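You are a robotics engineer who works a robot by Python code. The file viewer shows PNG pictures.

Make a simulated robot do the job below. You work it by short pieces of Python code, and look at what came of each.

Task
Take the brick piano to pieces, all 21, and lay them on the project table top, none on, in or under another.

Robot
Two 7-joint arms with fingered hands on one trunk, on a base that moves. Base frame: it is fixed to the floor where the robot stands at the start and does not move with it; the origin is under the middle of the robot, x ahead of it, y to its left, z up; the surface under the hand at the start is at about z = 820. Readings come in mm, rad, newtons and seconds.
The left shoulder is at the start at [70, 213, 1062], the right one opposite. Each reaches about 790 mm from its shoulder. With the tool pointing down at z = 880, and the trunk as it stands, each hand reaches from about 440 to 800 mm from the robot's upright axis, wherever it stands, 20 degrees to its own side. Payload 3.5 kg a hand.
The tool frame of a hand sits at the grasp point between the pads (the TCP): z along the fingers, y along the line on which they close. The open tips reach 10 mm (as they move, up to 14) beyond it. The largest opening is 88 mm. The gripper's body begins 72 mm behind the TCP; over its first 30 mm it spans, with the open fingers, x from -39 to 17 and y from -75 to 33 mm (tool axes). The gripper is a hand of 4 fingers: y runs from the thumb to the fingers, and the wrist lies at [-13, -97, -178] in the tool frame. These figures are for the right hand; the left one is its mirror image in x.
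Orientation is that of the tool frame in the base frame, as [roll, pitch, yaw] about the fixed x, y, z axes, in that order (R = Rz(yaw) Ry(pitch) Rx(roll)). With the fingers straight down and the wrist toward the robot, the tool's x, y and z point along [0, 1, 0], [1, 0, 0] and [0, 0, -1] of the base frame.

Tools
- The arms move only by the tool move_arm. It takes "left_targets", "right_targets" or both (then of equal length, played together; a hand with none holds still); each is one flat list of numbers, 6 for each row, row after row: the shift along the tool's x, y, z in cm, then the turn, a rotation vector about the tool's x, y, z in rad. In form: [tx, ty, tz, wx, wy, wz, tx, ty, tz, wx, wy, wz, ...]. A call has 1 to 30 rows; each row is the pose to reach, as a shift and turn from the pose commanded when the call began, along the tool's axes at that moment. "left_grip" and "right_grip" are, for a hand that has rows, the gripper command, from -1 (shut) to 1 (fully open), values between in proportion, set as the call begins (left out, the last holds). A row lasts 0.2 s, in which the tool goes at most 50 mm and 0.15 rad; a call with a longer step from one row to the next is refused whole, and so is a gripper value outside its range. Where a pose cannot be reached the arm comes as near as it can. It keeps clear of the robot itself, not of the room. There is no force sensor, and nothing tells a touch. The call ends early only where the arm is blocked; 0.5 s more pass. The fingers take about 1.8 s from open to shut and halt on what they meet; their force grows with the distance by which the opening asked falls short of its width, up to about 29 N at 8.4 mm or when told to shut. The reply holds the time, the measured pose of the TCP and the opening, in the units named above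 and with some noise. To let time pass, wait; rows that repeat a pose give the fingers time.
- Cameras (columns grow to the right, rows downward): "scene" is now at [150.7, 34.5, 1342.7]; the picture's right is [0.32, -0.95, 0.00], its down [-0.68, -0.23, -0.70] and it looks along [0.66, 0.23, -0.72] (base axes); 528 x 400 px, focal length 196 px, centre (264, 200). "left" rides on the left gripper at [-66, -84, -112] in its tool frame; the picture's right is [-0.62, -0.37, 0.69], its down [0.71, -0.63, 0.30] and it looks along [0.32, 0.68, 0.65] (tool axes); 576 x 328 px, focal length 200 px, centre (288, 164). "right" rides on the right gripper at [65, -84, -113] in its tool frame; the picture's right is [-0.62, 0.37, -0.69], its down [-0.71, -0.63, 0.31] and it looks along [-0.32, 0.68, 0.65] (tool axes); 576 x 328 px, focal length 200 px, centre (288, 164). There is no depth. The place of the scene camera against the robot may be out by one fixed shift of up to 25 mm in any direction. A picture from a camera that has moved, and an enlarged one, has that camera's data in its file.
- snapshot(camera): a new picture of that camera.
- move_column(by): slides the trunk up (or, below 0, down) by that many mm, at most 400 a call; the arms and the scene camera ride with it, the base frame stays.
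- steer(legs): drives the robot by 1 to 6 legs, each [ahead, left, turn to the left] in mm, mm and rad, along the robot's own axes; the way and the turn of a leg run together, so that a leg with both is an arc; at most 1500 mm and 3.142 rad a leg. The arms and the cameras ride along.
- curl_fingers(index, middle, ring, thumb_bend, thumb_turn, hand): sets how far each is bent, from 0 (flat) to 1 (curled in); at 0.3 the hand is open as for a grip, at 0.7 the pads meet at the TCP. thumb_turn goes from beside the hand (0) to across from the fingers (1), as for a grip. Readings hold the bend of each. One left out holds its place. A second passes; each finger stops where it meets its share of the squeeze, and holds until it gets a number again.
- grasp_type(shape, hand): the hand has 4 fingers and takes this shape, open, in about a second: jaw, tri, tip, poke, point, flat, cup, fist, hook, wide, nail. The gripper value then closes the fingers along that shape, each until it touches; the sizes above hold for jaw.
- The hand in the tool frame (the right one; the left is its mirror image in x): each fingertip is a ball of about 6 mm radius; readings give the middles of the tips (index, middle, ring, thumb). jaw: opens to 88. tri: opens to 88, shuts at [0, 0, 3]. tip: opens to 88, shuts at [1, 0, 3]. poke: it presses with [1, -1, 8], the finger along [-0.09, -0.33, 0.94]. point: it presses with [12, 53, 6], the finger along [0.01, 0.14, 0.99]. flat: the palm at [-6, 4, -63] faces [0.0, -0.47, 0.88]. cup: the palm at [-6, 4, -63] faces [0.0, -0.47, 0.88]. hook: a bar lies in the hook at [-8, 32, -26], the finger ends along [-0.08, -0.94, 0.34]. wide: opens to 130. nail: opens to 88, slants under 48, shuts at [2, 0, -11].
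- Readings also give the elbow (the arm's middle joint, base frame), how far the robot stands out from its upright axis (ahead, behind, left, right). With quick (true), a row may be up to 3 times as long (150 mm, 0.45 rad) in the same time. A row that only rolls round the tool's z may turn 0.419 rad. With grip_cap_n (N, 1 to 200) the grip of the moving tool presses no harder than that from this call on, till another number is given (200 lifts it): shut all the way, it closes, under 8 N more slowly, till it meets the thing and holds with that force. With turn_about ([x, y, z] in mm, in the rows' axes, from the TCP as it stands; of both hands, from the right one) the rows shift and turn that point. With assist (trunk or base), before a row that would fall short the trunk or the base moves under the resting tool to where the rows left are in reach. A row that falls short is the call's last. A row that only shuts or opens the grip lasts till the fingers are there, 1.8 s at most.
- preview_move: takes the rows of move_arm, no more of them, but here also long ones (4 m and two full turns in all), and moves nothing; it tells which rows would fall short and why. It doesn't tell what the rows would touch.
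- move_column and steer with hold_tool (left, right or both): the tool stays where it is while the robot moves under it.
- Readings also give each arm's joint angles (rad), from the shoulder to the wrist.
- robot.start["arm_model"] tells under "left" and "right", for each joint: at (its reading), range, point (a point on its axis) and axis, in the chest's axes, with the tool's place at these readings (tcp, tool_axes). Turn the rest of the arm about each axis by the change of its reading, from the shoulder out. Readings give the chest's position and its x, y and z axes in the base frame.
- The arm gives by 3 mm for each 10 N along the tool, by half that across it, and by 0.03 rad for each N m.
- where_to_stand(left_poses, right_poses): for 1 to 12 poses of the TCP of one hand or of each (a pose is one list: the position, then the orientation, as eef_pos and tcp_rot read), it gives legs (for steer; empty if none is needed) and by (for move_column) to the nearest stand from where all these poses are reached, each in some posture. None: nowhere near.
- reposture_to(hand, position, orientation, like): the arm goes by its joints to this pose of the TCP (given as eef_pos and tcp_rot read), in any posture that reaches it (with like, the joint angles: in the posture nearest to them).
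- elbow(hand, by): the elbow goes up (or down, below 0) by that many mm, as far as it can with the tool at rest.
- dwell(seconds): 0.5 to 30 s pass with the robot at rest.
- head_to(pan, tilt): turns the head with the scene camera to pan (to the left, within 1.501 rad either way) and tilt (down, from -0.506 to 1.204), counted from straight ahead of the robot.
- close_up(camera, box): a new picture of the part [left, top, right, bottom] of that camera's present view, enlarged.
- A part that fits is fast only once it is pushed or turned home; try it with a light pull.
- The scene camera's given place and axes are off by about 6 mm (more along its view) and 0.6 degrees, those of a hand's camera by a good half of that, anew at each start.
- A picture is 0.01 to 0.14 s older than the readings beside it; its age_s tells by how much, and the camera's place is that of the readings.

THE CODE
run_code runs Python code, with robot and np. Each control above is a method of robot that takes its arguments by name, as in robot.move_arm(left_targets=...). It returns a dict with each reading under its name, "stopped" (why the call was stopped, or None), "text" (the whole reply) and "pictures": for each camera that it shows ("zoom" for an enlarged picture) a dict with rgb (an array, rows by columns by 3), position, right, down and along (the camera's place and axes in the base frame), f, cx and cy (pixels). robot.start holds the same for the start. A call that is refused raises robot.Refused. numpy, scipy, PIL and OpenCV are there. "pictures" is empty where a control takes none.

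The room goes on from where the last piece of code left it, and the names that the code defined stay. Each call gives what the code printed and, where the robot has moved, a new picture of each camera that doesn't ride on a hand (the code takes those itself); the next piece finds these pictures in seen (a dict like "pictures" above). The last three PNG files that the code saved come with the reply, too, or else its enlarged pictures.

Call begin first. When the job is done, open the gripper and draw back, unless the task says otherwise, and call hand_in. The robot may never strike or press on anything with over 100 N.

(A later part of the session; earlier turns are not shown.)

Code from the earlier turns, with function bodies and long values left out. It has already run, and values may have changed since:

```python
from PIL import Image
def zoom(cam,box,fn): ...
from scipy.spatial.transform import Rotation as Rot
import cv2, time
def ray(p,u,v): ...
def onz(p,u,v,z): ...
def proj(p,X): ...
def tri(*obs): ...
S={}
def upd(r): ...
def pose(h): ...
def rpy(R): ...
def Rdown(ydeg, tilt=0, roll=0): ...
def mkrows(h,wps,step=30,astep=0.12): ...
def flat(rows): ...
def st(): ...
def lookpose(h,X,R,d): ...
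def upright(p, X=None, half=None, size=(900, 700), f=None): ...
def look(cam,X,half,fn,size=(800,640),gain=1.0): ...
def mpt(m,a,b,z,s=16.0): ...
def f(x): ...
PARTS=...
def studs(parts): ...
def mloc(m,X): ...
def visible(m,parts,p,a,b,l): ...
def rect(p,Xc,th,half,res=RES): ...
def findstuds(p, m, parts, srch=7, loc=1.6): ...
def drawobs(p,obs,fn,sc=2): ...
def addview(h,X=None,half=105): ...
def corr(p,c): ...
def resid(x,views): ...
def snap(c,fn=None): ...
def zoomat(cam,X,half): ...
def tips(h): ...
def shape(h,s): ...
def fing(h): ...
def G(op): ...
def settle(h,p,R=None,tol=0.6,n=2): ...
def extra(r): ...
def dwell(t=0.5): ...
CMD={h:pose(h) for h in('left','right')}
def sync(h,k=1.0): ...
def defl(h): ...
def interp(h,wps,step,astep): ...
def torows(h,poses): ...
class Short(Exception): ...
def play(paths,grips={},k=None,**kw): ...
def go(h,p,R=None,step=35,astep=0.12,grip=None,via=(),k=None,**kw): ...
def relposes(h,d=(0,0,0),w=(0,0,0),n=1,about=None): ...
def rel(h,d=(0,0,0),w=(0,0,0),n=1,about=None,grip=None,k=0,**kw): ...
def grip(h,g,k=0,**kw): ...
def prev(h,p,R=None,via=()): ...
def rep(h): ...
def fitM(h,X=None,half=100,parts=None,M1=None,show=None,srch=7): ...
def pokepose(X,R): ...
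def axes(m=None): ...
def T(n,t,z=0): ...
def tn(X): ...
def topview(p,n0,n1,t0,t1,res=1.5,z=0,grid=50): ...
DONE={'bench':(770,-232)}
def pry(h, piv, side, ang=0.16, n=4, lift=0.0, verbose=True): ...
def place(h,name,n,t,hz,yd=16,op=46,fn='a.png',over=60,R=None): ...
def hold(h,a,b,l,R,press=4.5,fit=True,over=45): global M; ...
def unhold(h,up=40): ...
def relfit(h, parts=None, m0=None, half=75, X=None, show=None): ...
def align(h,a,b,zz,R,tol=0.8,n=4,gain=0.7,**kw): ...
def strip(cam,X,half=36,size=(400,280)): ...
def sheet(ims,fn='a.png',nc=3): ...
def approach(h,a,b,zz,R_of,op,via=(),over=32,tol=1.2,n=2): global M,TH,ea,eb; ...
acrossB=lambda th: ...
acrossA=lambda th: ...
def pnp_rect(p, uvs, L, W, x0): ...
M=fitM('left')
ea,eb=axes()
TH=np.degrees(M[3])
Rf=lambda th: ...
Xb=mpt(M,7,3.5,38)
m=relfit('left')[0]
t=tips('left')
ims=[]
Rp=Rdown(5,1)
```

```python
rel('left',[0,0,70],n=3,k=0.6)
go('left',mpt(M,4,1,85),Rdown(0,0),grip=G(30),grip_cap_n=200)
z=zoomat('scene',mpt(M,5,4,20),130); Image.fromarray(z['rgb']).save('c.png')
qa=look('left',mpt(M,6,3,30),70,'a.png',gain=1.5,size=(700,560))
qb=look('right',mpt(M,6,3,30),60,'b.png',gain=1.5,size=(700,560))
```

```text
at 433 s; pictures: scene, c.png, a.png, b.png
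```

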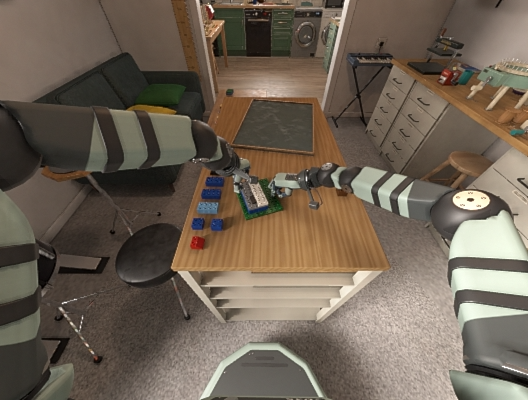

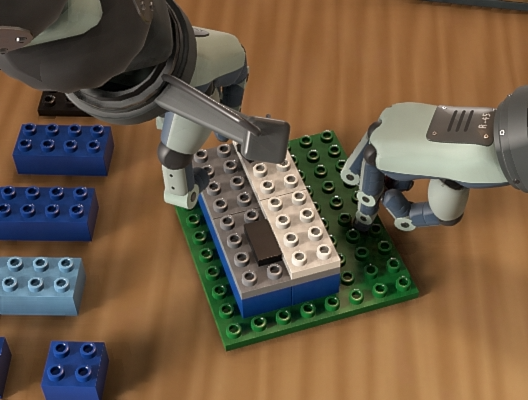

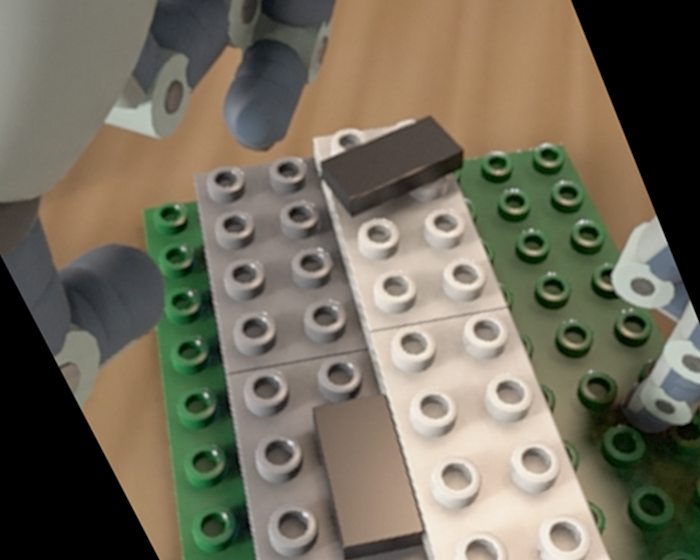

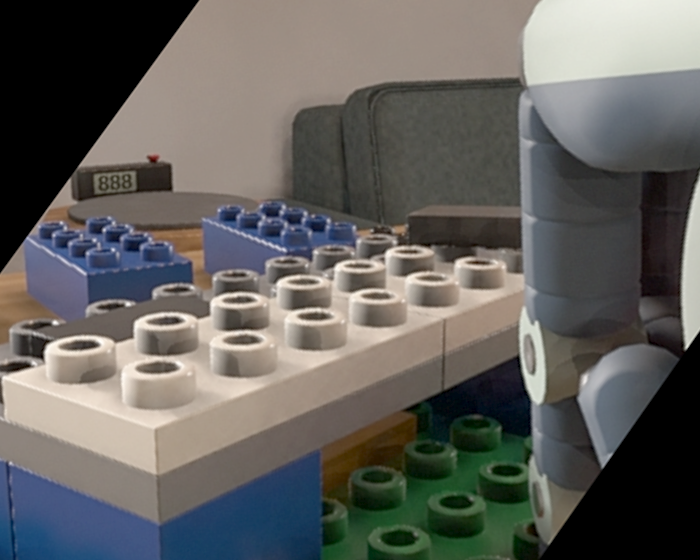

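```python
m=relfit('left',X=mpt(M,5,3,30))[0]
cs=np.array([mloc(m,onz(qa,u,v,m[2]+42.5)) for u,v in [(322,163),(431,117),(463,150),(350,197)]]); print(cs)
c=cs.mean(0); d=(cs[1]+cs[2]-cs[0]-cs[3])/2; hd=np.degrees(M[3])-np.degrees(np.arctan2(d[1],d[0])); print(c,np.linalg.norm(d),hd)
shape('left','tip')
R=Rdown(hd,1.5); a_,b_=c[0]/16,c[1]/16
go('left',mpt(M,a_,b_,56),R,grip=G(42),via=[(mpt(M,a_,b_,75),R)],step=20)
m=align('left',a_,b_,52,R,n=2,tol=0.9,gain=0.7)
m=align('left',a_,b_,41.5,R,n=4,tol=0.7,gain=0.8)
print([mloc(m,t)-[c[0],c[1],0] for t in tips('left')][::3],defl('left')[0])
Xb=mpt(M,a_,b_,40); sheet([strip('right',Xb,32,(500,350)),strip('left',Xb,32,(500,350))],'a.png',2)
```

```text
[[122.63  46.88  42.5 ]
 [132.9   76.37  42.5 ]
 [119.81  80.7   42.5 ]
 [110.28  50.95  42.5 ]]
[121.41  63.72  42.5 ] 31.223454494252838 -36.2390006045239
  align left studs 37 res 0.16 err [-1.35 -1.05 -3.37] dz_model -0.0 yaw 36.1
  align left studs 36 res 0.15 err [-0.12  1.2  -1.24] dz_model -0.6 yaw 36.2
  align left studs 35 res 0.23 err [ -0.15   1.13 -11.7 ] dz_model -0.6 yaw 36.2
  align left studs 35 res 0.13 err [ 0.89 -0.19 -3.17] dz_model -0.0 yaw 36.3
  align left studs 34 res 0.20 err [-0.32 -1.06 -1.25] dz_model -0.2 yaw 36.3
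  align left studs 33 res 0.24 err [-1.59  1.36  0.66] dz_model 0.0 yaw 36.2
[array([ 8.05, 28.03, 38.82]), array([ -7.87, -24.08,  37.56])] [0.39 0.18 0.21]
at 443 s; pictures: scene, a.png
```

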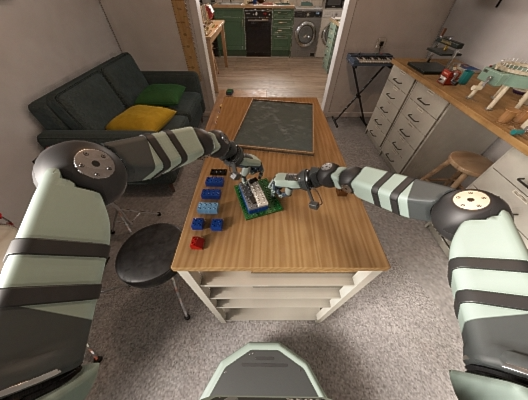

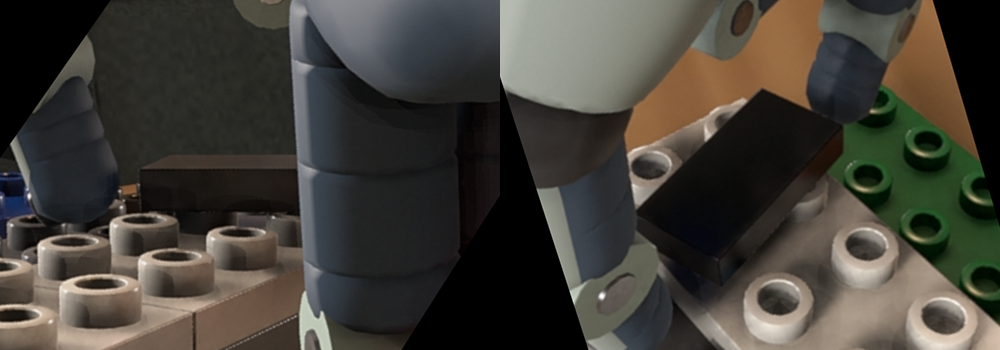

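```python
grip('left',G(24),grip_cap_n=5); print(S['left_opening']); dwell(1.5); rep('left')
ims=[strip('right',Xb,32,(500,350)),strip('left',Xb,32,(500,350))]
rel('left',[0,0,8],n=3); dwell(1.0); rep('left')
ims+=[strip('right',Xb,32,(500,350)),strip('left',Xb,32,(500,350))]
sheet(ims,'a.png',2)
```

```text
26.9
left defl [ 0.59 -0.02  0.21] rot(mrad) [-2. -1. -0.] open 27.4 tips [[0.1, 19.0, 2.5], [7.0, -1.7, -48.1], [21.1, -4.4, -54.0], [0.3, -20.3, 3.0]]
left defl [-1.01 -0.32 -0.69] rot(mrad) [-1.  0. -0.] open 26.1 tips [[0.1, 19.0, 2.5], [7.0, -1.7, -48.1], [21.1, -4.4, -54.0], [0.5, -21.3, 3.4]]
at 448 s; pictures: scene, a.png
```

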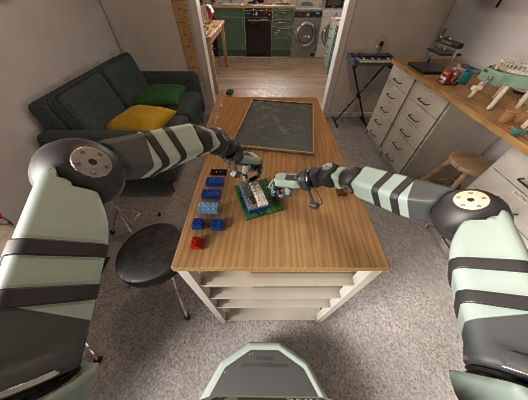

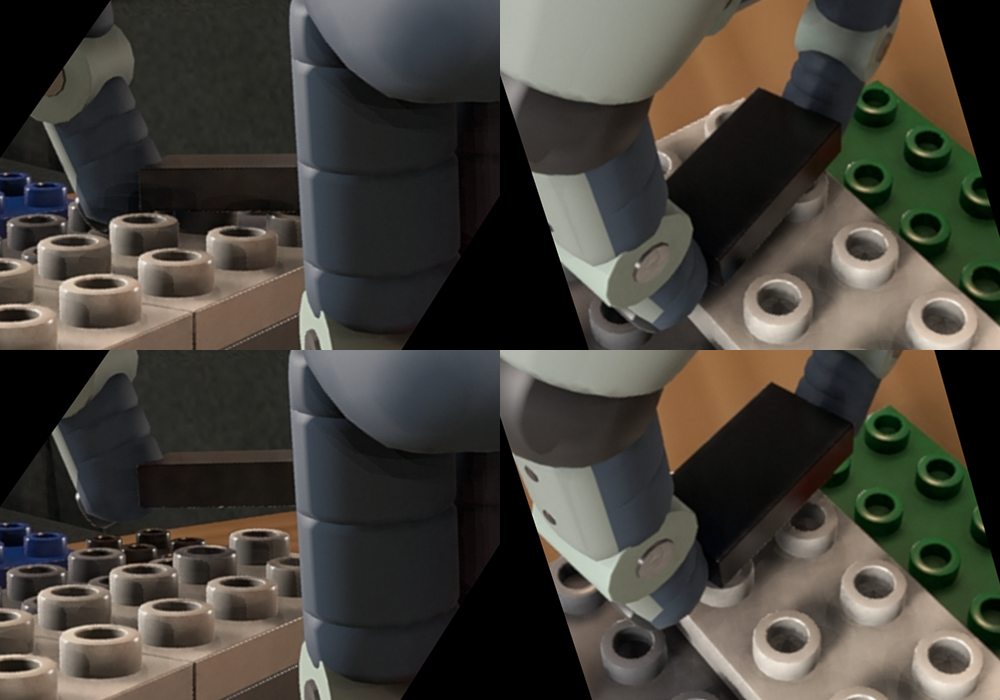

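```python
rel('left',[0,0,10],n=2,k=0.5)
Rp=Rdown(5,1.5)
go('left',T(468,178,40),Rp,via=[(T(560,130,65),Rdown(-15,1.5)),(T(478,165,55),Rp)],step=25); print(S['left_opening'])
assert S['left_opening']>23
go('left',T(468,178,9.5),Rp,step=10,k=0,via=[(T(468,178,14),Rp)]); rep('left')
grip('left',G(40),grip_cap_n=200); rel('left',[0,0,55],n=3,k=0.6); DONE['tf']=(468,178)
look('left',T(468,178,3),55,'a.png',gain=1.4,size=(500,400));
```

```text
28.1
left defl [-0.91 -0.4   0.2 ] rot(mrad) [ 4. -0. -0.] open 26.3 tips [[0.2, 19.7, 3.8], [7.0, -1.7, -48.1], [21.1, -4.4, -54.0], [0.9, -19.9, 2.3]]
at 455 s; pictures: scene, a.png
```

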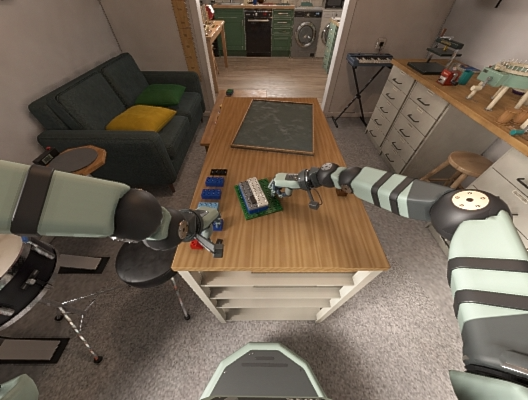

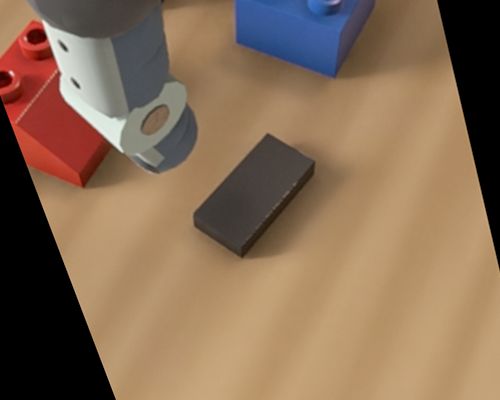

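```python
go('left',T(560,170,110),Rdown(-20)); shape('left','tri')
unhold('right',22); M=fitM('right'); hold('right',2,7,0,Rdown(88,22),over=24)
Rf=lambda th:Rdown(th-90,2)
m=approach('left',7,3,24.5,Rf,76,tol=0.8,n=4,over=30)
print([mloc(m,t)-[112,48,0] for t in tips('left')],defl('left'))
look('right',mpt(M,7,5,25),45,'b.png',gain=1.3,size=(600,480));
look('left',mpt(M,7,3,25),60,'a.png',gain=1.3,size=(600,480));
z=zoomat('scene',mpt(M,5,4,40),120); Image.fromarray(z['rgb']).save('c.png')
```

```text
fit right 39 med res 0.22 centre shift [ 0.63 -3.55  0.  ] dth 0.84 th 36.1
fit right 33 med res 0.24 centre shift [-1.02  2.17  0.  ] dth -0.04 th 36.1
hold right defl [-1.05  0.83  2.77] tip [-0.5  -1.58 -3.51]
fit left 43 med res 0.18 centre shift [ 2.15 -0.06  0.  ] dth -0.28 th 35.8
  align left studs 25 res 0.32 err [-2.52  0.17 -1.01] dz_model -1.0 yaw 36.0
  align left studs 25 res 0.32 err [ 1.97 -0.75  0.86] dz_model 0.4 yaw 36.0
  align left studs 25 res 0.30 err [-1.88 -1.97  1.82] dz_model 1.0 yaw 35.8
  align left studs 25 res 0.33 err [-1.04 -1.85 -1.33] dz_model 0.0 yaw 35.7
[array([-4.83, 41.27, 22.9 ]), array([ 9.68, 44.07, 24.23]), array([23.25, -8.2 , 71.71]), array([  2.47, -45.96,  21.43])] (array([-0.4 ,  0.23,  0.23]), array([-0., -0.,  0.]))
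at 468 s; pictures: scene, b.png, a.png, c.png
```

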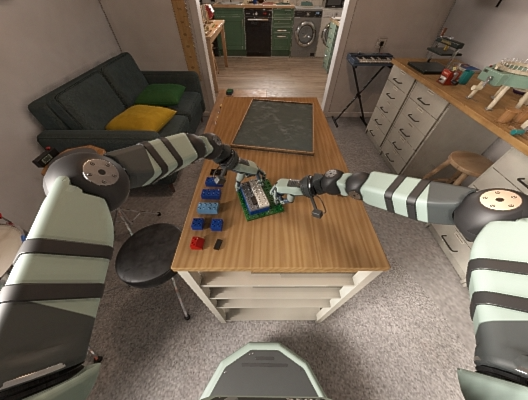

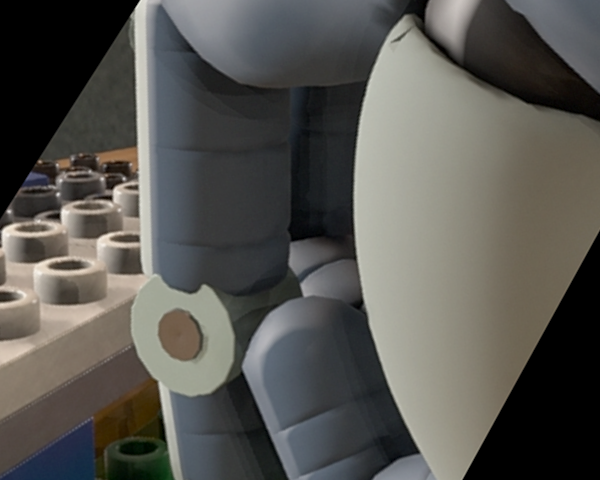

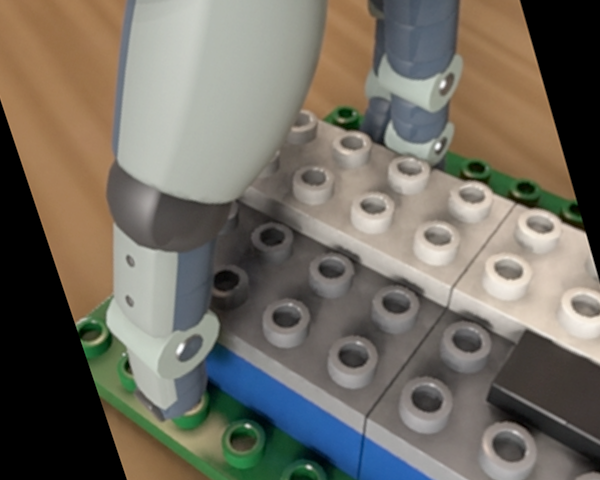

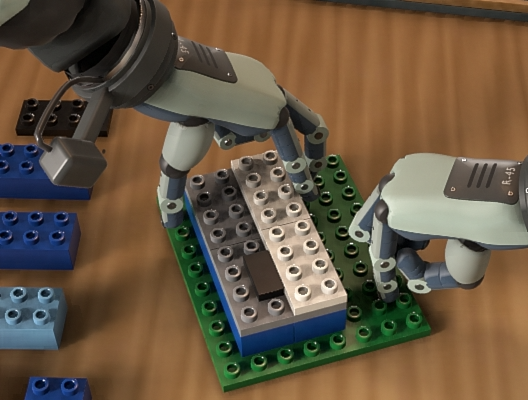

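```python
rel('left',[0,0,-1.2]); rel('right',[0,0,-1.5])
grip('left',-1,grip_cap_n=200); rep('left')
m=relfit('left')[0]; print([mloc(m,t)-[112,48,0] for t in tips('left')][:4])
def sstrip(X,half=70,size=(400,303)): return cv2.resize(zoomat('scene',X,half)['rgb'],size,interpolation=cv2.INTER_AREA)
ims=[]
for i in range(4):
    pry('left',mpt(M,7,1,19.2),eb,ang=0.035,n=1,lift=0.1); ims.append(strip('left',mpt(M,6,3,22),52,(500,350)))
sheet(ims,'a.png',2)
z=zoomat('scene',mpt(M,6,4,20),75); Image.fromarray(z['rgb']).save('c.png')
look('right',mpt(M,4.5,4,20),50,'b.png',gain=1.4,size=(600,480));
```

```text
left defl [-0.8   1.23  0.33] rot(mrad) [-0.  1.  0.] open 54.4 tips [[-6.1, 38.1, 5.0], [7.3, 37.0, 3.2], [20.5, -5.5, -50.9], [0.0, -32.8, 3.0]]
[array([-3.44, 36.28, 20.13]), array([ 9.95, 35.01, 21.88]), array([22.82, -9.45, 74.46]), array([  2.04, -34.69,  19.67])]
  pry 0 [-0.38  1.36 -0.61] [ 3.  8. -2.] 53.5 | other [-1.05  0.53  4.37]
  pry 0 [-0.23 -0.13  0.05] [ 2.  9. -2.] 53.4 | other [-1.05  0.13  4.37]
  pry 0 [ 0.33 -1.17 -0.97] [12.  9. -4.] 53.4 | other [-1.05  0.03  4.67]
  pry 0 [-0.47  0.36 -1.48] [15.  9. -4.] 53.6 | other [-0.95  0.03  4.87]
at 475 s; pictures: scene, a.png, c.png, b.png
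```

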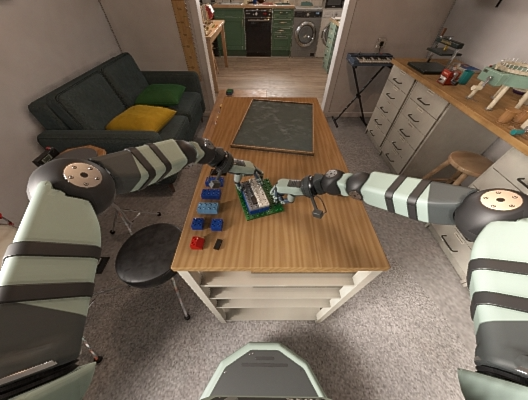

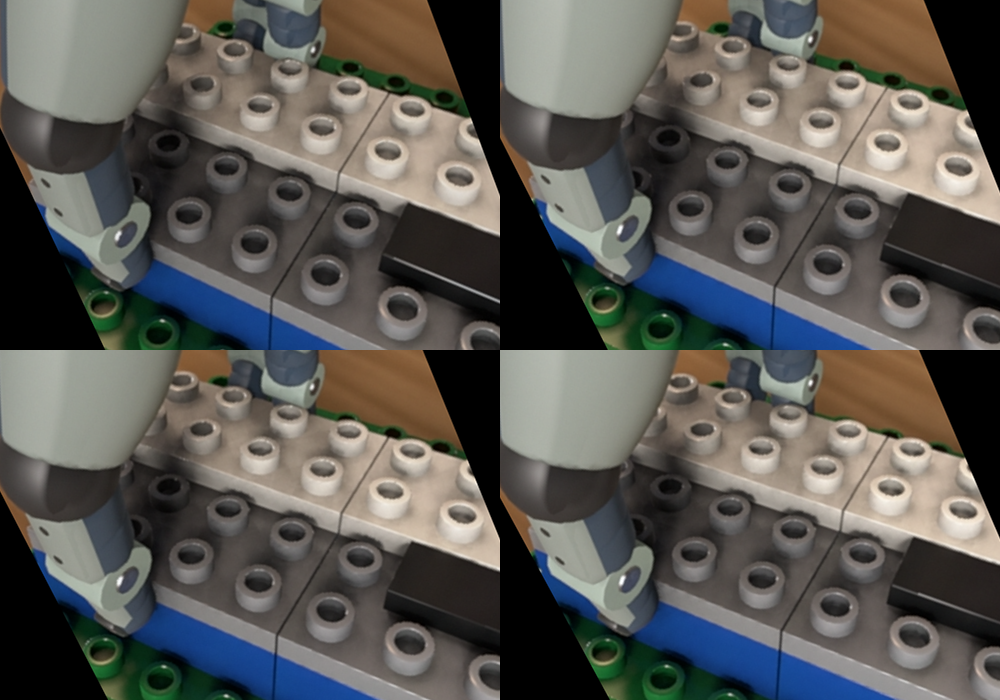

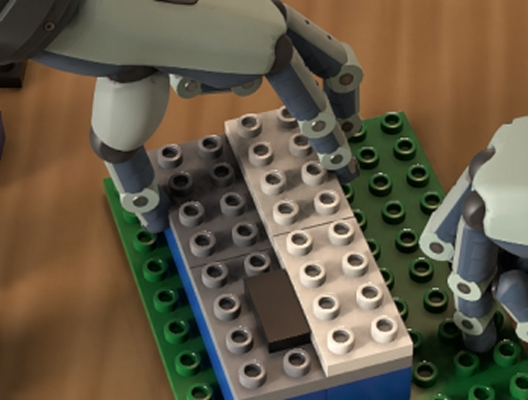

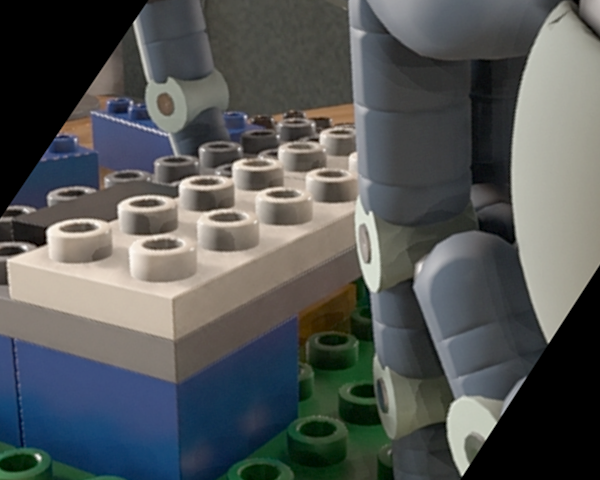

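```python
m=relfit('left')[0]; print([mloc(m,t)-[112,48,0] for t in tips('left')][:4])
grip('left',G(78)); sync('left',0.8)
go('left',mpt(M,6.5,3,75),Rdown(TH-90,0),via=[(CMD['left'][0]+[0,0,30],None)],step=15)
M=fitM('left'); ea,eb=axes(); TH=np.degrees(M[3])
shape('left','nail')
for op in (47,40):
    grip('left',G(op)); fing('left')
qa=look('left',mpt(M,6,3,25),60,'a.png',gain=1.3,size=(600,480))
qb=look('right',mpt(M,6,3,65),60,'b.png',gain=1.3,size=(600,480))
```

```text
[array([-2.93, 35.66, 27.58]), array([11.14, 32.85, 28.28]), array([ 23.88, -16.45,  80.73]), array([  3.23, -34.17,  19.23])]
fit left 45 med res 0.17 centre shift [-3.63 -3.36  0.  ] dth -0.32 th 35.5
left nail open 47.6 bend [0.55, 0.93, 0.95, 0.38, 1.0] tips [[0.0, 29.1, -9.4], [8.3, -3.0, -39.1], [21.3, -5.1, -46.8], [-1.4, -30.2, -11.6]]
left nail open 39.3 bend [0.6, 0.93, 0.95, 0.39, 1.0] tips [[-1.2, 25.2, -9.8], [6.8, -3.0, -40.8], [21.1, -6.2, -46.2], [-0.2, -26.6, -10.8]]
at 481 s; pictures: scene, a.png, b.png
```

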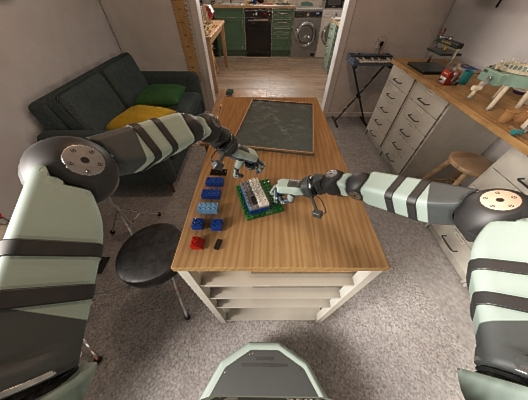

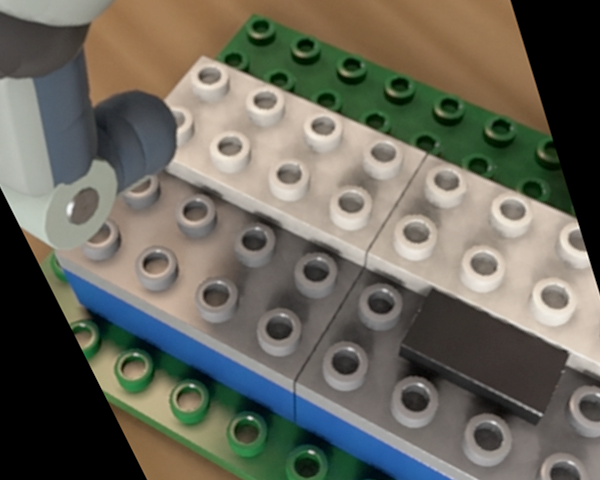

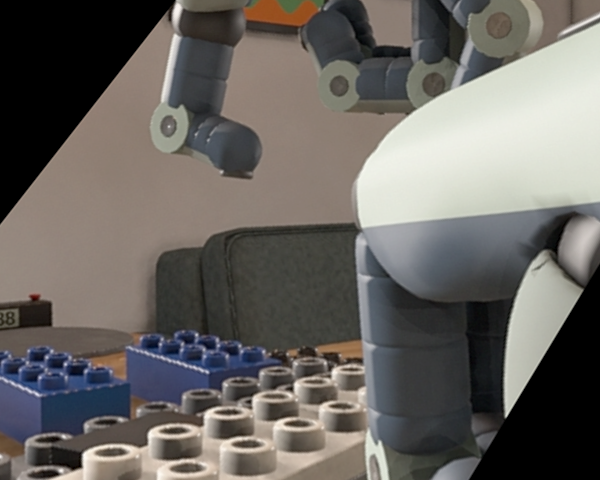

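```python
grip('left',G(46)); fing('left')
tf_=np.array([-0.5,28.8,-9.4])
def tcp_for(tipX,R,t): return np.array(tipX)-R@t
R=Rdown(TH-90,-22)
Xf=mpt(M,6,90/16,45); prev('left',tcp_for(mpt(M,6,90/16,12),R,tf_),R,via=[(tcp_for(Xf,R,tf_),R)])
go('left',tcp_for(Xf,R,tf_),R,step=15)
go('left',tcp_for(mpt(M,6,90/16,24),R,tf_),R,step=8)
dwell(); m=relfit('left')[0]; print([mloc(m,t) for t in tips('left')])
qa=look('left',mpt(M,6,3,25),60,'a.png',gain=1.3,size=(600,480))
z=zoomat('scene',mpt(M,5,5,40),100); Image.fromarray(z['rgb']).save('c.png'); st()
```

```text
left nail open 45.0 bend [0.56, 0.93, 0.95, 0.38, 1.0] tips [[-0.1, 28.4, -10.4], [8.5, -3.0, -39.9], [21.1, -6.2, -46.2], [0.3, -28.5, -10.8]]
every row is in reach
[array([96.61, 87.62, 23.19]), array([104.34,  69.83,  63.3 ]), array([116.92,  69.22,  70.38]), array([95.8 , 34.29, 47.33])]
left [617.0, 258.0, 854.1] [-2.754, -0.003, 0.62] open 45.4 nail q [1.901, -0.166, 0.393, 0.668, 0.229, -1.077, -1.182] elbow [323.7, 289.9, 1123.8]
right [598.1, 179.5, 835.0] [2.751, 0.003, 3.102] open 0.1 poke q [1.77, 0.536, 0.941, 1.421, -0.019, -0.424, -1.538] elbow [443.7, -192.2, 1093.5]
base [31.4, 46.4, 0.281] chest [32.7, 44.5, 1056.5]
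at 485 s; pictures: scene, a.png, c.png
```

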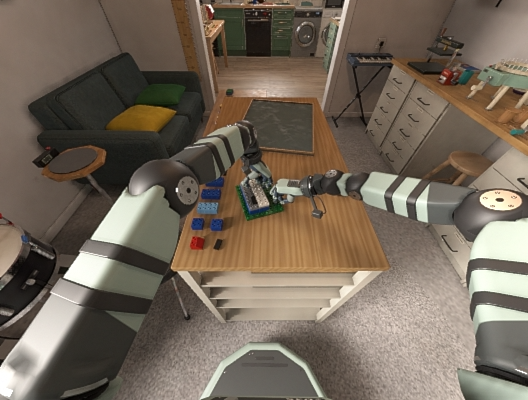

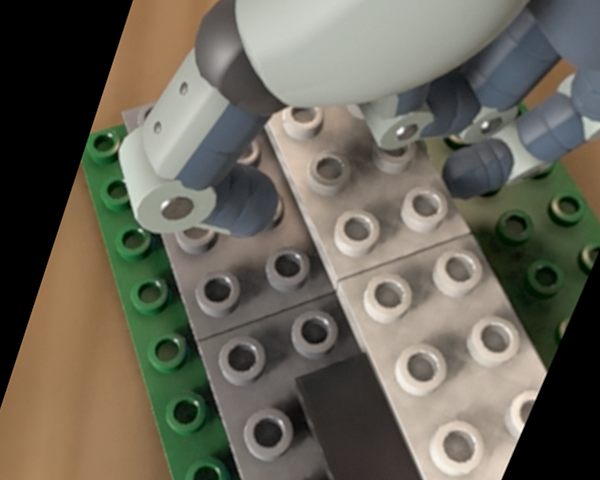

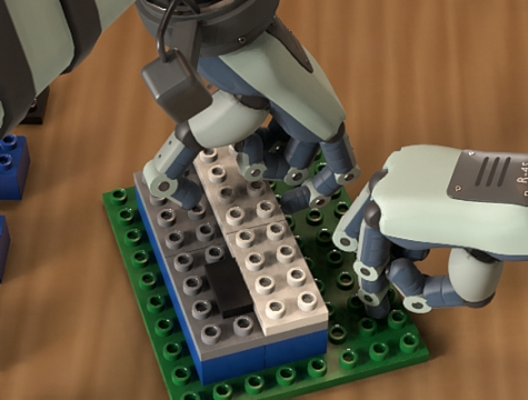

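```python
def tipsm(h,**kw):
    m=relfit(h,**kw)[0]; t=[mloc(m,x) for x in tips(h)]; return t
def mvec(d): return d[0]*ea+d[1]*eb+np.array([0,0,d[2]])
t=tipsm('left'); rel('left',mvec(np.array([96,89,12.3])-t[0]),n=3); dwell(); t=tipsm('left'); print(t[0],t[3],defl('left')[0])
if abs(t[0][2]-12)>0.9:
    rel('left',[0,0,(12-t[0][2])*0.8]); dwell(); t=tipsm('left'); print(t[0],t[3],defl('left')[0])
rel('left',mvec([96-t[0][0],75-t[0][1],0]),n=4); dwell(); t=tipsm('left'); print(t[0],t[3],defl('left')[0]); rep('left')
qa=look('left',mpt(M,6,3,25),60,'a.png',gain=1.3,size=(600,480))
z=zoomat('scene',mpt(M,5,4,25),75); Image.fromarray(z['rgb']).save('c.png')
```

```text
[96.1  90.44 18.35] [95.33 37.01 42.28] [ 1.65 -1.14  4.53]
[94.88 91.24 16.41] [94.04 37.67 40.01] [ 2.15 -1.94  7.61]
[96.54 89.12 20.19] [98.52 35.48 43.58] [ 3.76 -5.51 11.01]
left defl [ 3.76 -5.51 11.01] rot(mrad) [ -1. -18.  -8.] open 45.4 tips [[0.6, 28.6, -9.5], [8.1, -2.8, -38.6], [21.1, -6.2, -46.2], [0.0, -29.9, -11.7]]
at 490 s; pictures: scene, a.png, c.png
```

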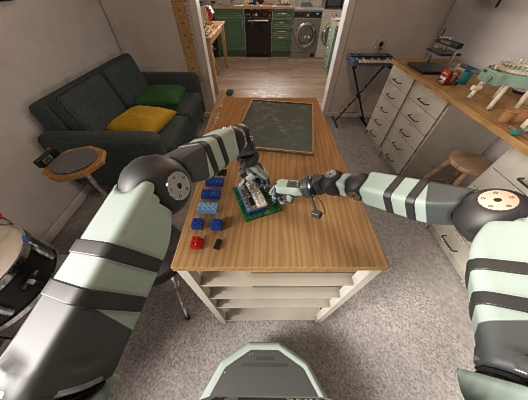

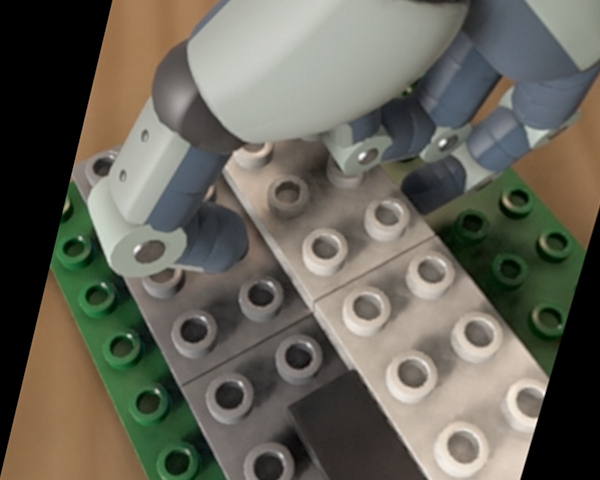

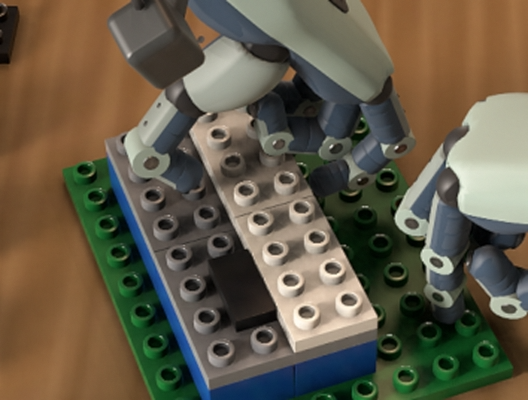

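```python
rel('left',mvec([0,8,8]),n=2); rel('left',mvec([0,5,8]),n=2); rep('left'); sync('left',0.8)
dwell(); M=fitM('left'); ea,eb=axes(); TH=np.degrees(M[3]); print(tipsm('left')); print('holder',mloc(M,tips('right')[0])-[32,112,6],defl('right')[0])
qa=look('left',mpt(M,6,4,30),45,'a.png',gain=1.4,size=(700,560))
qb=look('right',mpt(M,6,4,40),50,'b.png',gain=1.4,size=(700,560))
```

```text
left defl [-1.08 -1.03  0.01] rot(mrad) [2. 2. 0.] open 45.4 tips [[0.6, 28.6, -9.5], [6.9, -2.7, -39.7], [21.1, -6.2, -46.2], [0.0, -29.9, -11.7]]
few studs 1
[array([96.79, 93.92, 25.51]), array([104.07,  76.74,  65.3 ]), array([118.29,  76.76,  72.64]), array([99.19, 40.64, 49.66])]
holder [-0.35  1.23 -2.07] [-0.55  0.83  5.17]
at 493 s; pictures: scene, a.png, b.png
```

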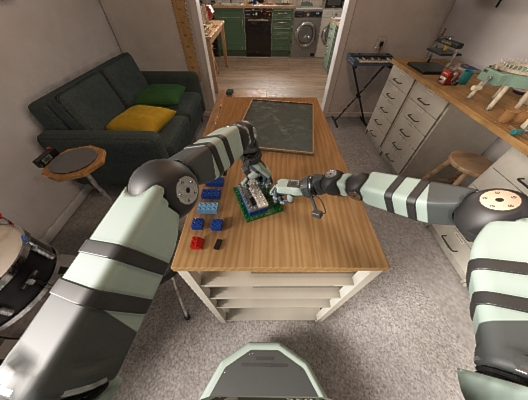

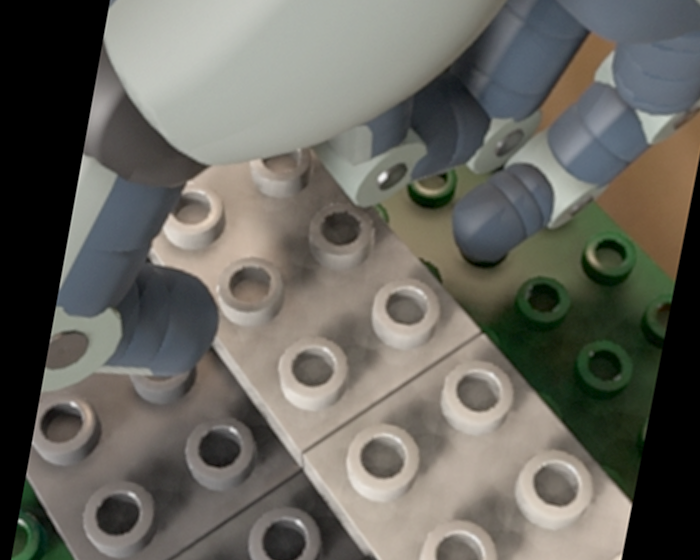

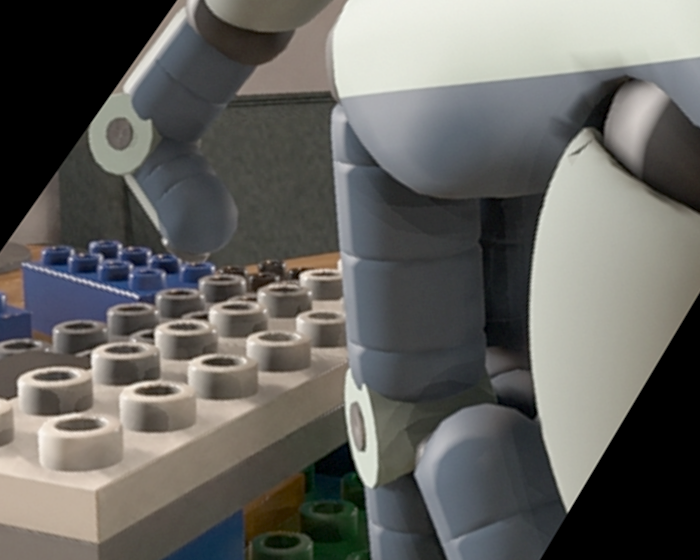

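```python
r=upd(robot.curl_fingers(middle=1.0,ring=1.0,hand='left')); extra(r); fing('left'); print(tipsm('left'))
qa=look('left',mpt(M,6,4,30),45,'a.png',gain=1.4,size=(700,560))
z=zoomat('scene',mpt(M,6,5,45),60); Image.fromarray(z['rgb']).save('c.png')
```

```text
left fingers open 43.2 bend [0.56, 1.0, 1.0, 0.38, 1.0] tips [[0.6, 28.6, -9.5], [8.0, -6.5, -48.2], [20.8, -7.8, -53.3], [0.0, -29.9, -11.7]]
[array([96.98, 93.72, 25.3 ]), array([105.38,  76.3 ,  74.4 ]), array([118.12,  77.74,  79.61]), array([99.39, 40.44, 49.45])]
at 494 s; pictures: scene, a.png, c.png
```

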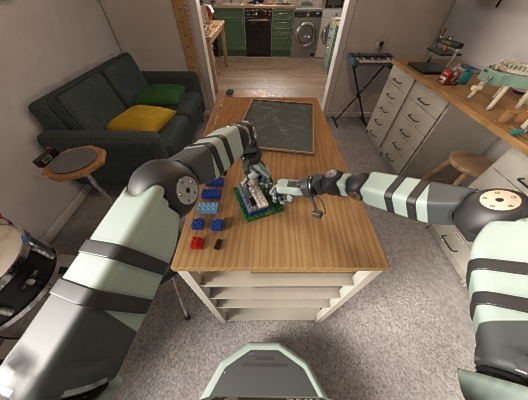

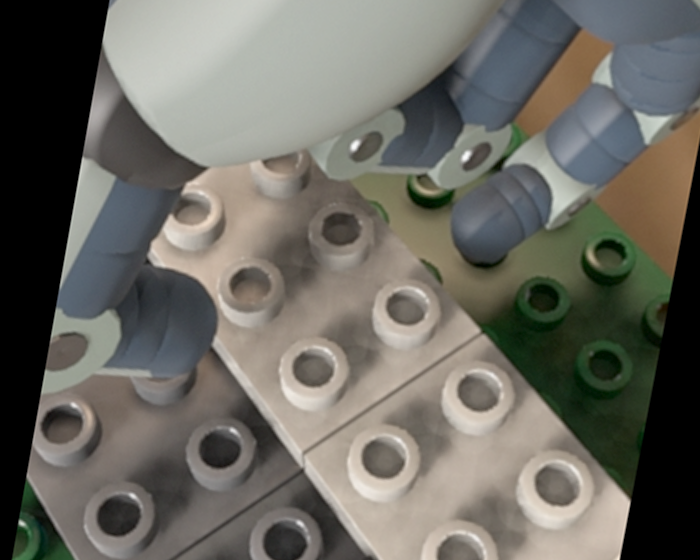

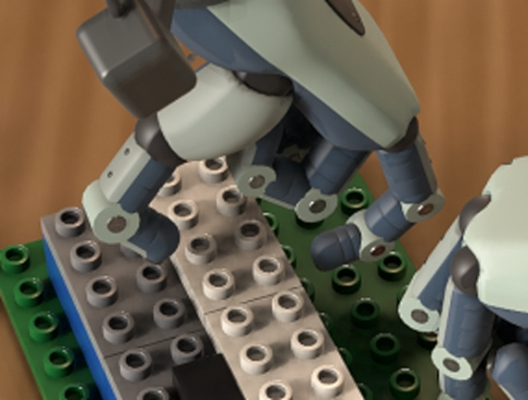

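```python
def ontoolx(h,q,u,v,x):
    p,R_=pose(h); o,d=ray(q,u,v); o=R_.T@(o-p); d=R_.T@d; return o+d*(x-o[0])/d[0]
p,R_=pose('left'); t0=np.array(S['left_fingertips'][0])
for nm,uv,x in (('PIP',(475,157),2),('DIP',(365,146),2),('idxDIP',(573,207),-6),('tipball',(492,222),0.6)):
    k=ontoolx('left',qa,*uv,x); d=R_@(k-t0); print(nm,k,'rel to fingertip: b %.1f z %.1f'%(d@eb,d[2]))
```

```text
PIP [  2.    20.4  -25.65] rel to fingertip: b -1.5 z 18.1
DIP [  2.    -3.54 -33.67] rel to fingertip: b -20.6 z 34.5
idxDIP [ -6.    40.17 -17.3 ] rel to fingertip: b 13.7 z 2.8
tipball [ 0.6  32.32 -9.32] rel to fingertip: b 3.4 z -1.6
at 494 s; pictures: none, as the robot has not moved
```

```python
rel('left',mvec([0,-6,45]),n=3,k=0.5)
go('left',mpt(M,6,3,80),Rdown(TH-90,0),step=15)
shape('left','tri'); ims=[]; QS=[]
def curl(h,**kw):
    r=upd(robot.curl_fingers(hand=h,**kw)); extra(r); return r
for f_,t_ in ((0.42,0.42),(0.58,0.25),(0.66,0.15)):
    curl('left',index=f_,middle=f_,thumb_bend=t_); fing('left')
    q=upright(zoomat('scene',pose('left')[0]+[0,0,20],70),pose('left')[0]+[0,0,20],80,(560,420)); QS.append(q); ims.append(q['rgb'])
sheet(ims,'a.png',2)
```

```text
left fingers open 59.9 bend [0.42, 0.42, 0.95, 0.44, 0.97] tips [[-4.9, 37.8, 3.4], [8.9, 37.1, 3.1], [21.3, -5.0, -45.5], [-1.7, -38.1, 2.3]]
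left fingers open 58.7 bend [0.57, 0.57, 0.95, 0.33, 0.97] tips [[-6.0, 20.3, 3.2], [9.8, 21.1, 3.5], [21.3, -5.0, -45.5], [0.4, -53.5, 0.0]]
left fingers open 56.0 bend [0.66, 0.66, 0.95, 0.17, 0.97] tips [[-5.0, 11.6, 2.8], [9.2, 10.7, 3.5], [21.3, -5.0, -45.5], [1.2, -59.5, -3.4]]
at 501 s; pictures: scene, a.png
```

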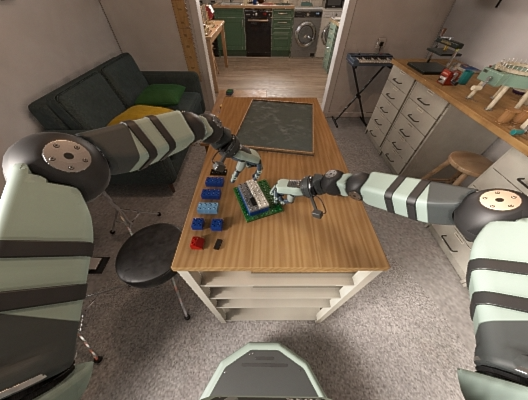

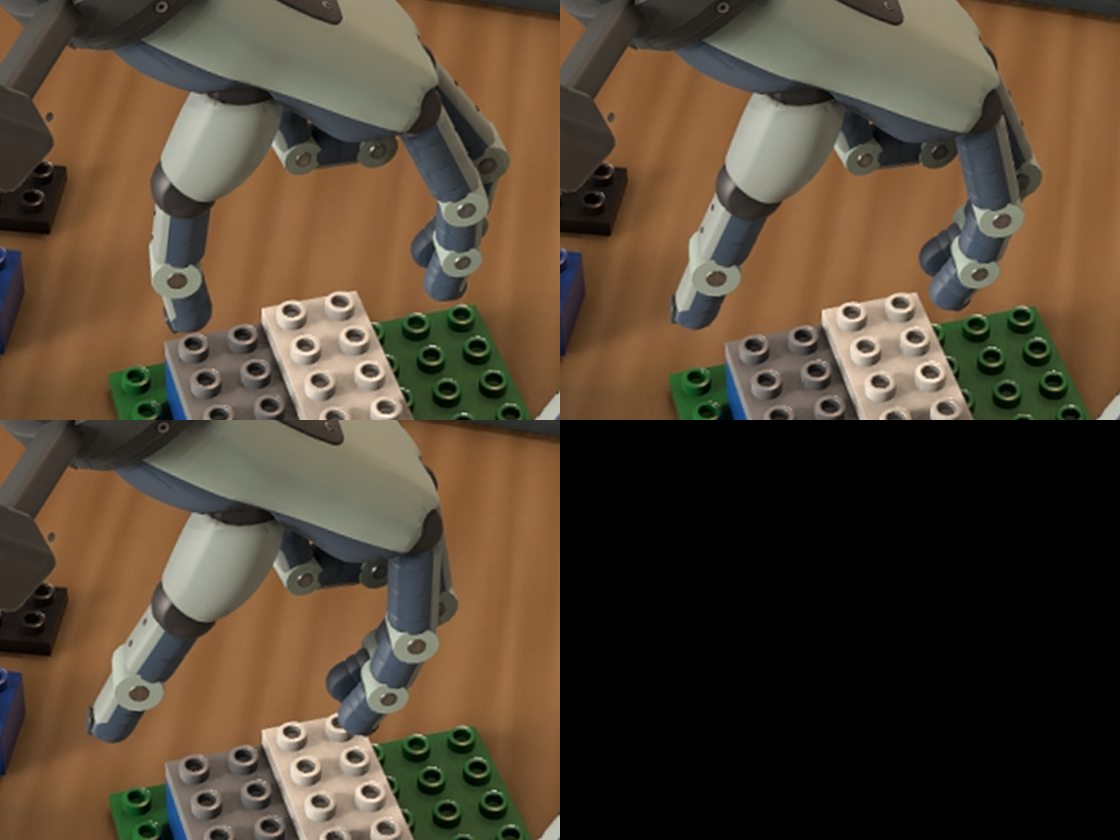

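```python
curl('left',index=0.49,middle=0.49,thumb_bend=0.25); fing('left')
m=M.copy()
def gfit(h,dths=(0,4,8,-4),pivot=None,X=None,half=90):
    # wide search on yaw about a pivot (the holding finger)
    best=None; z=zoomat(h,mpt(M,5,4,20) if X is None else X,half)
    pv=mpt(M,5,4,0) if pivot is None else pivot
    for d in dths:
        m=M.copy(); Rz=Rot.from_euler('z',np.radians(d)).as_matrix(); m[:3]=pv+Rz@(M[:3]-pv); m[2]=M[2]; m[3]+=np.radians(d)
        k=len(findstuds(z,m,PARTS,srch=7,loc=1.5)); print(d,k,end=' | ')
        if best is None or k>best[0]: best=(k,m)
    return fitM(h,X=X,half=half,M1=best[1])
M=gfit('left',pivot=mpt(M,2,7,0)); ea,eb=axes(); TH=np.degrees(M[3])
print('holder',mloc(M,tips('right')[0])-[32,112,6],defl('right')[0])
R=Rdown(TH-90,0); prev('left',mpt(M,93.5/16,62/16,19),R)
go('left',mpt(M,93.5/16,62/16,48),R,step=12); dwell(); print(tipsm('left'))
z=zoomat('scene',mpt(M,5,4,40),110); Image.fromarray(z['rgb']).save('c.png')
```

```text
left fingers open 67.8 bend [0.49, 0.49, 0.95, 0.33, 0.97] tips [[-4.8, 28.8, 4.8], [9.7, 28.8, 3.7], [21.3, -5.0, -45.5], [0.1, -53.9, -0.4]]
0 9 | 4 37 | 8 4 | -4 0 | fit left 42 med res 0.15 centre shift [1.   1.22 0.  ] dth -1.02 th 38.5
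holder [-0.25  1.86 -0.65] [-0.45  0.93  5.47]
every row is in reach
[array([90.34, 94.01, 44.53]), array([104.85,  94.08,  45.57]), array([116.82,  60.22,  94.64]), array([95.7 , 11.32, 49.5 ])]
at 504 s; pictures: scene, c.png
```

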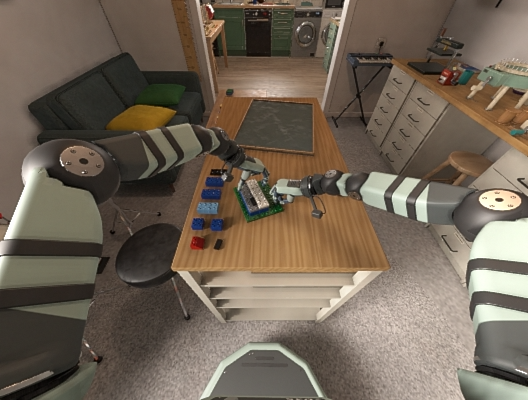

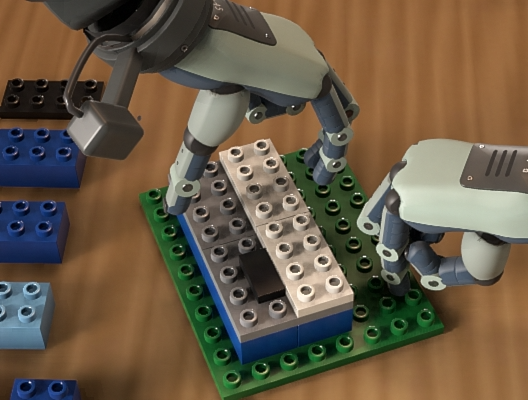

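```python
def servo_tip(h,idx,target,n=3,gain=0.75,tol=1.0,maxd=2.8):
    for i in range(n):
        dwell(0.5); t=tipsm(h); e=np.array(target)-t[idx]; d=defl(h)[0]
        print('  tip',t[idx],'thumb',t[3],'defl',d)
        if np.abs(e).max()<tol or i==n-1 or d[2]>maxd: break
        rel(h,mvec(e*(gain if np.linalg.norm(e)<6 else 0.9)),n=max(2,int(np.linalg.norm(e)/6)))
    return t
servo_tip('left',0,[88.5,89,36],n=3)
t=servo_tip('left',0,[88.5,89,15],n=4)
qa=look('left',mpt(M,6,3,22),55,'a.png',gain=1.4,size=(600,480))
z=zoomat('scene',mpt(M,5.5,4,25),75); Image.fromarray(z['rgb']).save('c.png')
```

```text
tip [90.51 94.22 44.3 ] thumb [95.89 11.53 49.27] defl [ 1.31 -0.24  0.66]
  tip [89.  88.6 36.8] thumb [94.64  5.93 41.77] defl [ 2.24 -0.69  0.33]
  tip [88.75 88.84 36.9 ] thumb [94.39  6.17 41.87] defl [ 2.24 -0.99  0.53]
  tip [89.24 89.79 16.93] thumb [94.83  7.12 21.9 ] defl [ 2.43 -0.73  0.14]
  tip [88.38 86.67 14.68] thumb [94.12  4.01 19.65] defl [ 1.13 -0.06  0.09]
  tip [88.39 90.07 15.69] thumb [94.2   7.41 20.66] defl [ 2.08 -0.94  1.05]
at 511 s; pictures: scene, a.png, c.png
```

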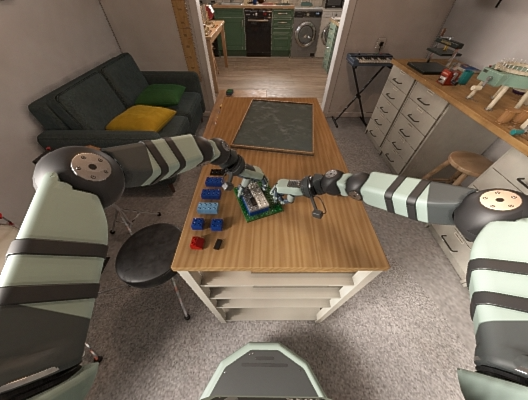

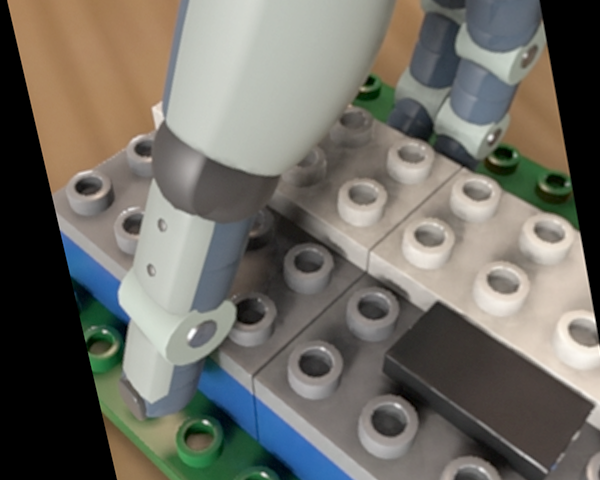

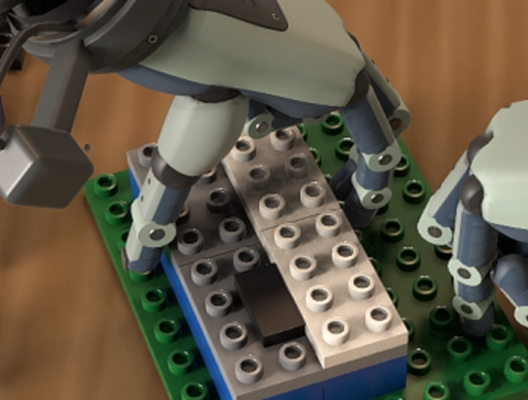

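```python
rel('left',[0,0,-1.0])
curl('left',index=0.72,middle=0.72,thumb_bend=0.5); dwell(0.7); rep('left'); fing('left'); print(tipsm('left'))
ims=[]
for i in range(4):
    pry('left',mpt(M,6,1,19.2),eb,ang=0.035,n=1,lift=0.1); ims.append(strip('left',mpt(M,6,3,22),52,(500,350)))
fing('left')
sheet(ims,'a.png',2)
z=zoomat('scene',mpt(M,6,4,20),75); Image.fromarray(z['rgb']).save('c.png')
```

```text
left defl [ 0.58  0.56 -0.75] rot(mrad) [ 6.  7. -1.] open 53.0 tips [[-8.1, 29.6, 6.2], [10.3, 25.5, 6.5], [21.3, -5.0, -45.5], [-1.3, -37.8, 1.7]]
left fingers open 53.0 bend [0.46, 0.5, 0.95, 0.49, 0.98] tips [[-8.1, 29.6, 6.2], [10.3, 25.5, 6.5], [21.3, -5.0, -45.5], [-1.3, -37.8, 1.7]]
[array([86.88, 83.55, 11.91]), array([105.16,  78.95,  11.59]), array([115.5 ,  48.61,  63.82]), array([91.88, 16.03, 16.97])]
  pry 0 [-0.21  2.35 -1.75] [16. 14. -4.] 52.9 | other [0.45 0.53 5.17]
  pry 0 [ 0.63  0.6  -2.85] [20. 17. -6.] 53.2 | other [ 0.15 -0.17  6.77]
  pry 0 [-1.39  1.9  -2.14] [21. 19. -3.] 52.8 | other [ 0.15 -0.07  6.87]
  pry 0 [-0.48  0.56 -1.23] [15. 18. -4.] 52.7 | other [0.15 0.03 6.97]
left fingers open 52.7 bend [0.45, 0.49, 0.95, 0.5, 0.98] tips [[-9.5, 30.0, 6.0], [11.2, 26.7, 6.9], [21.3, -5.0, -45.5], [-1.3, -37.8, 1.7]]
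at 517 s; pictures: scene, a.png, c.png
```

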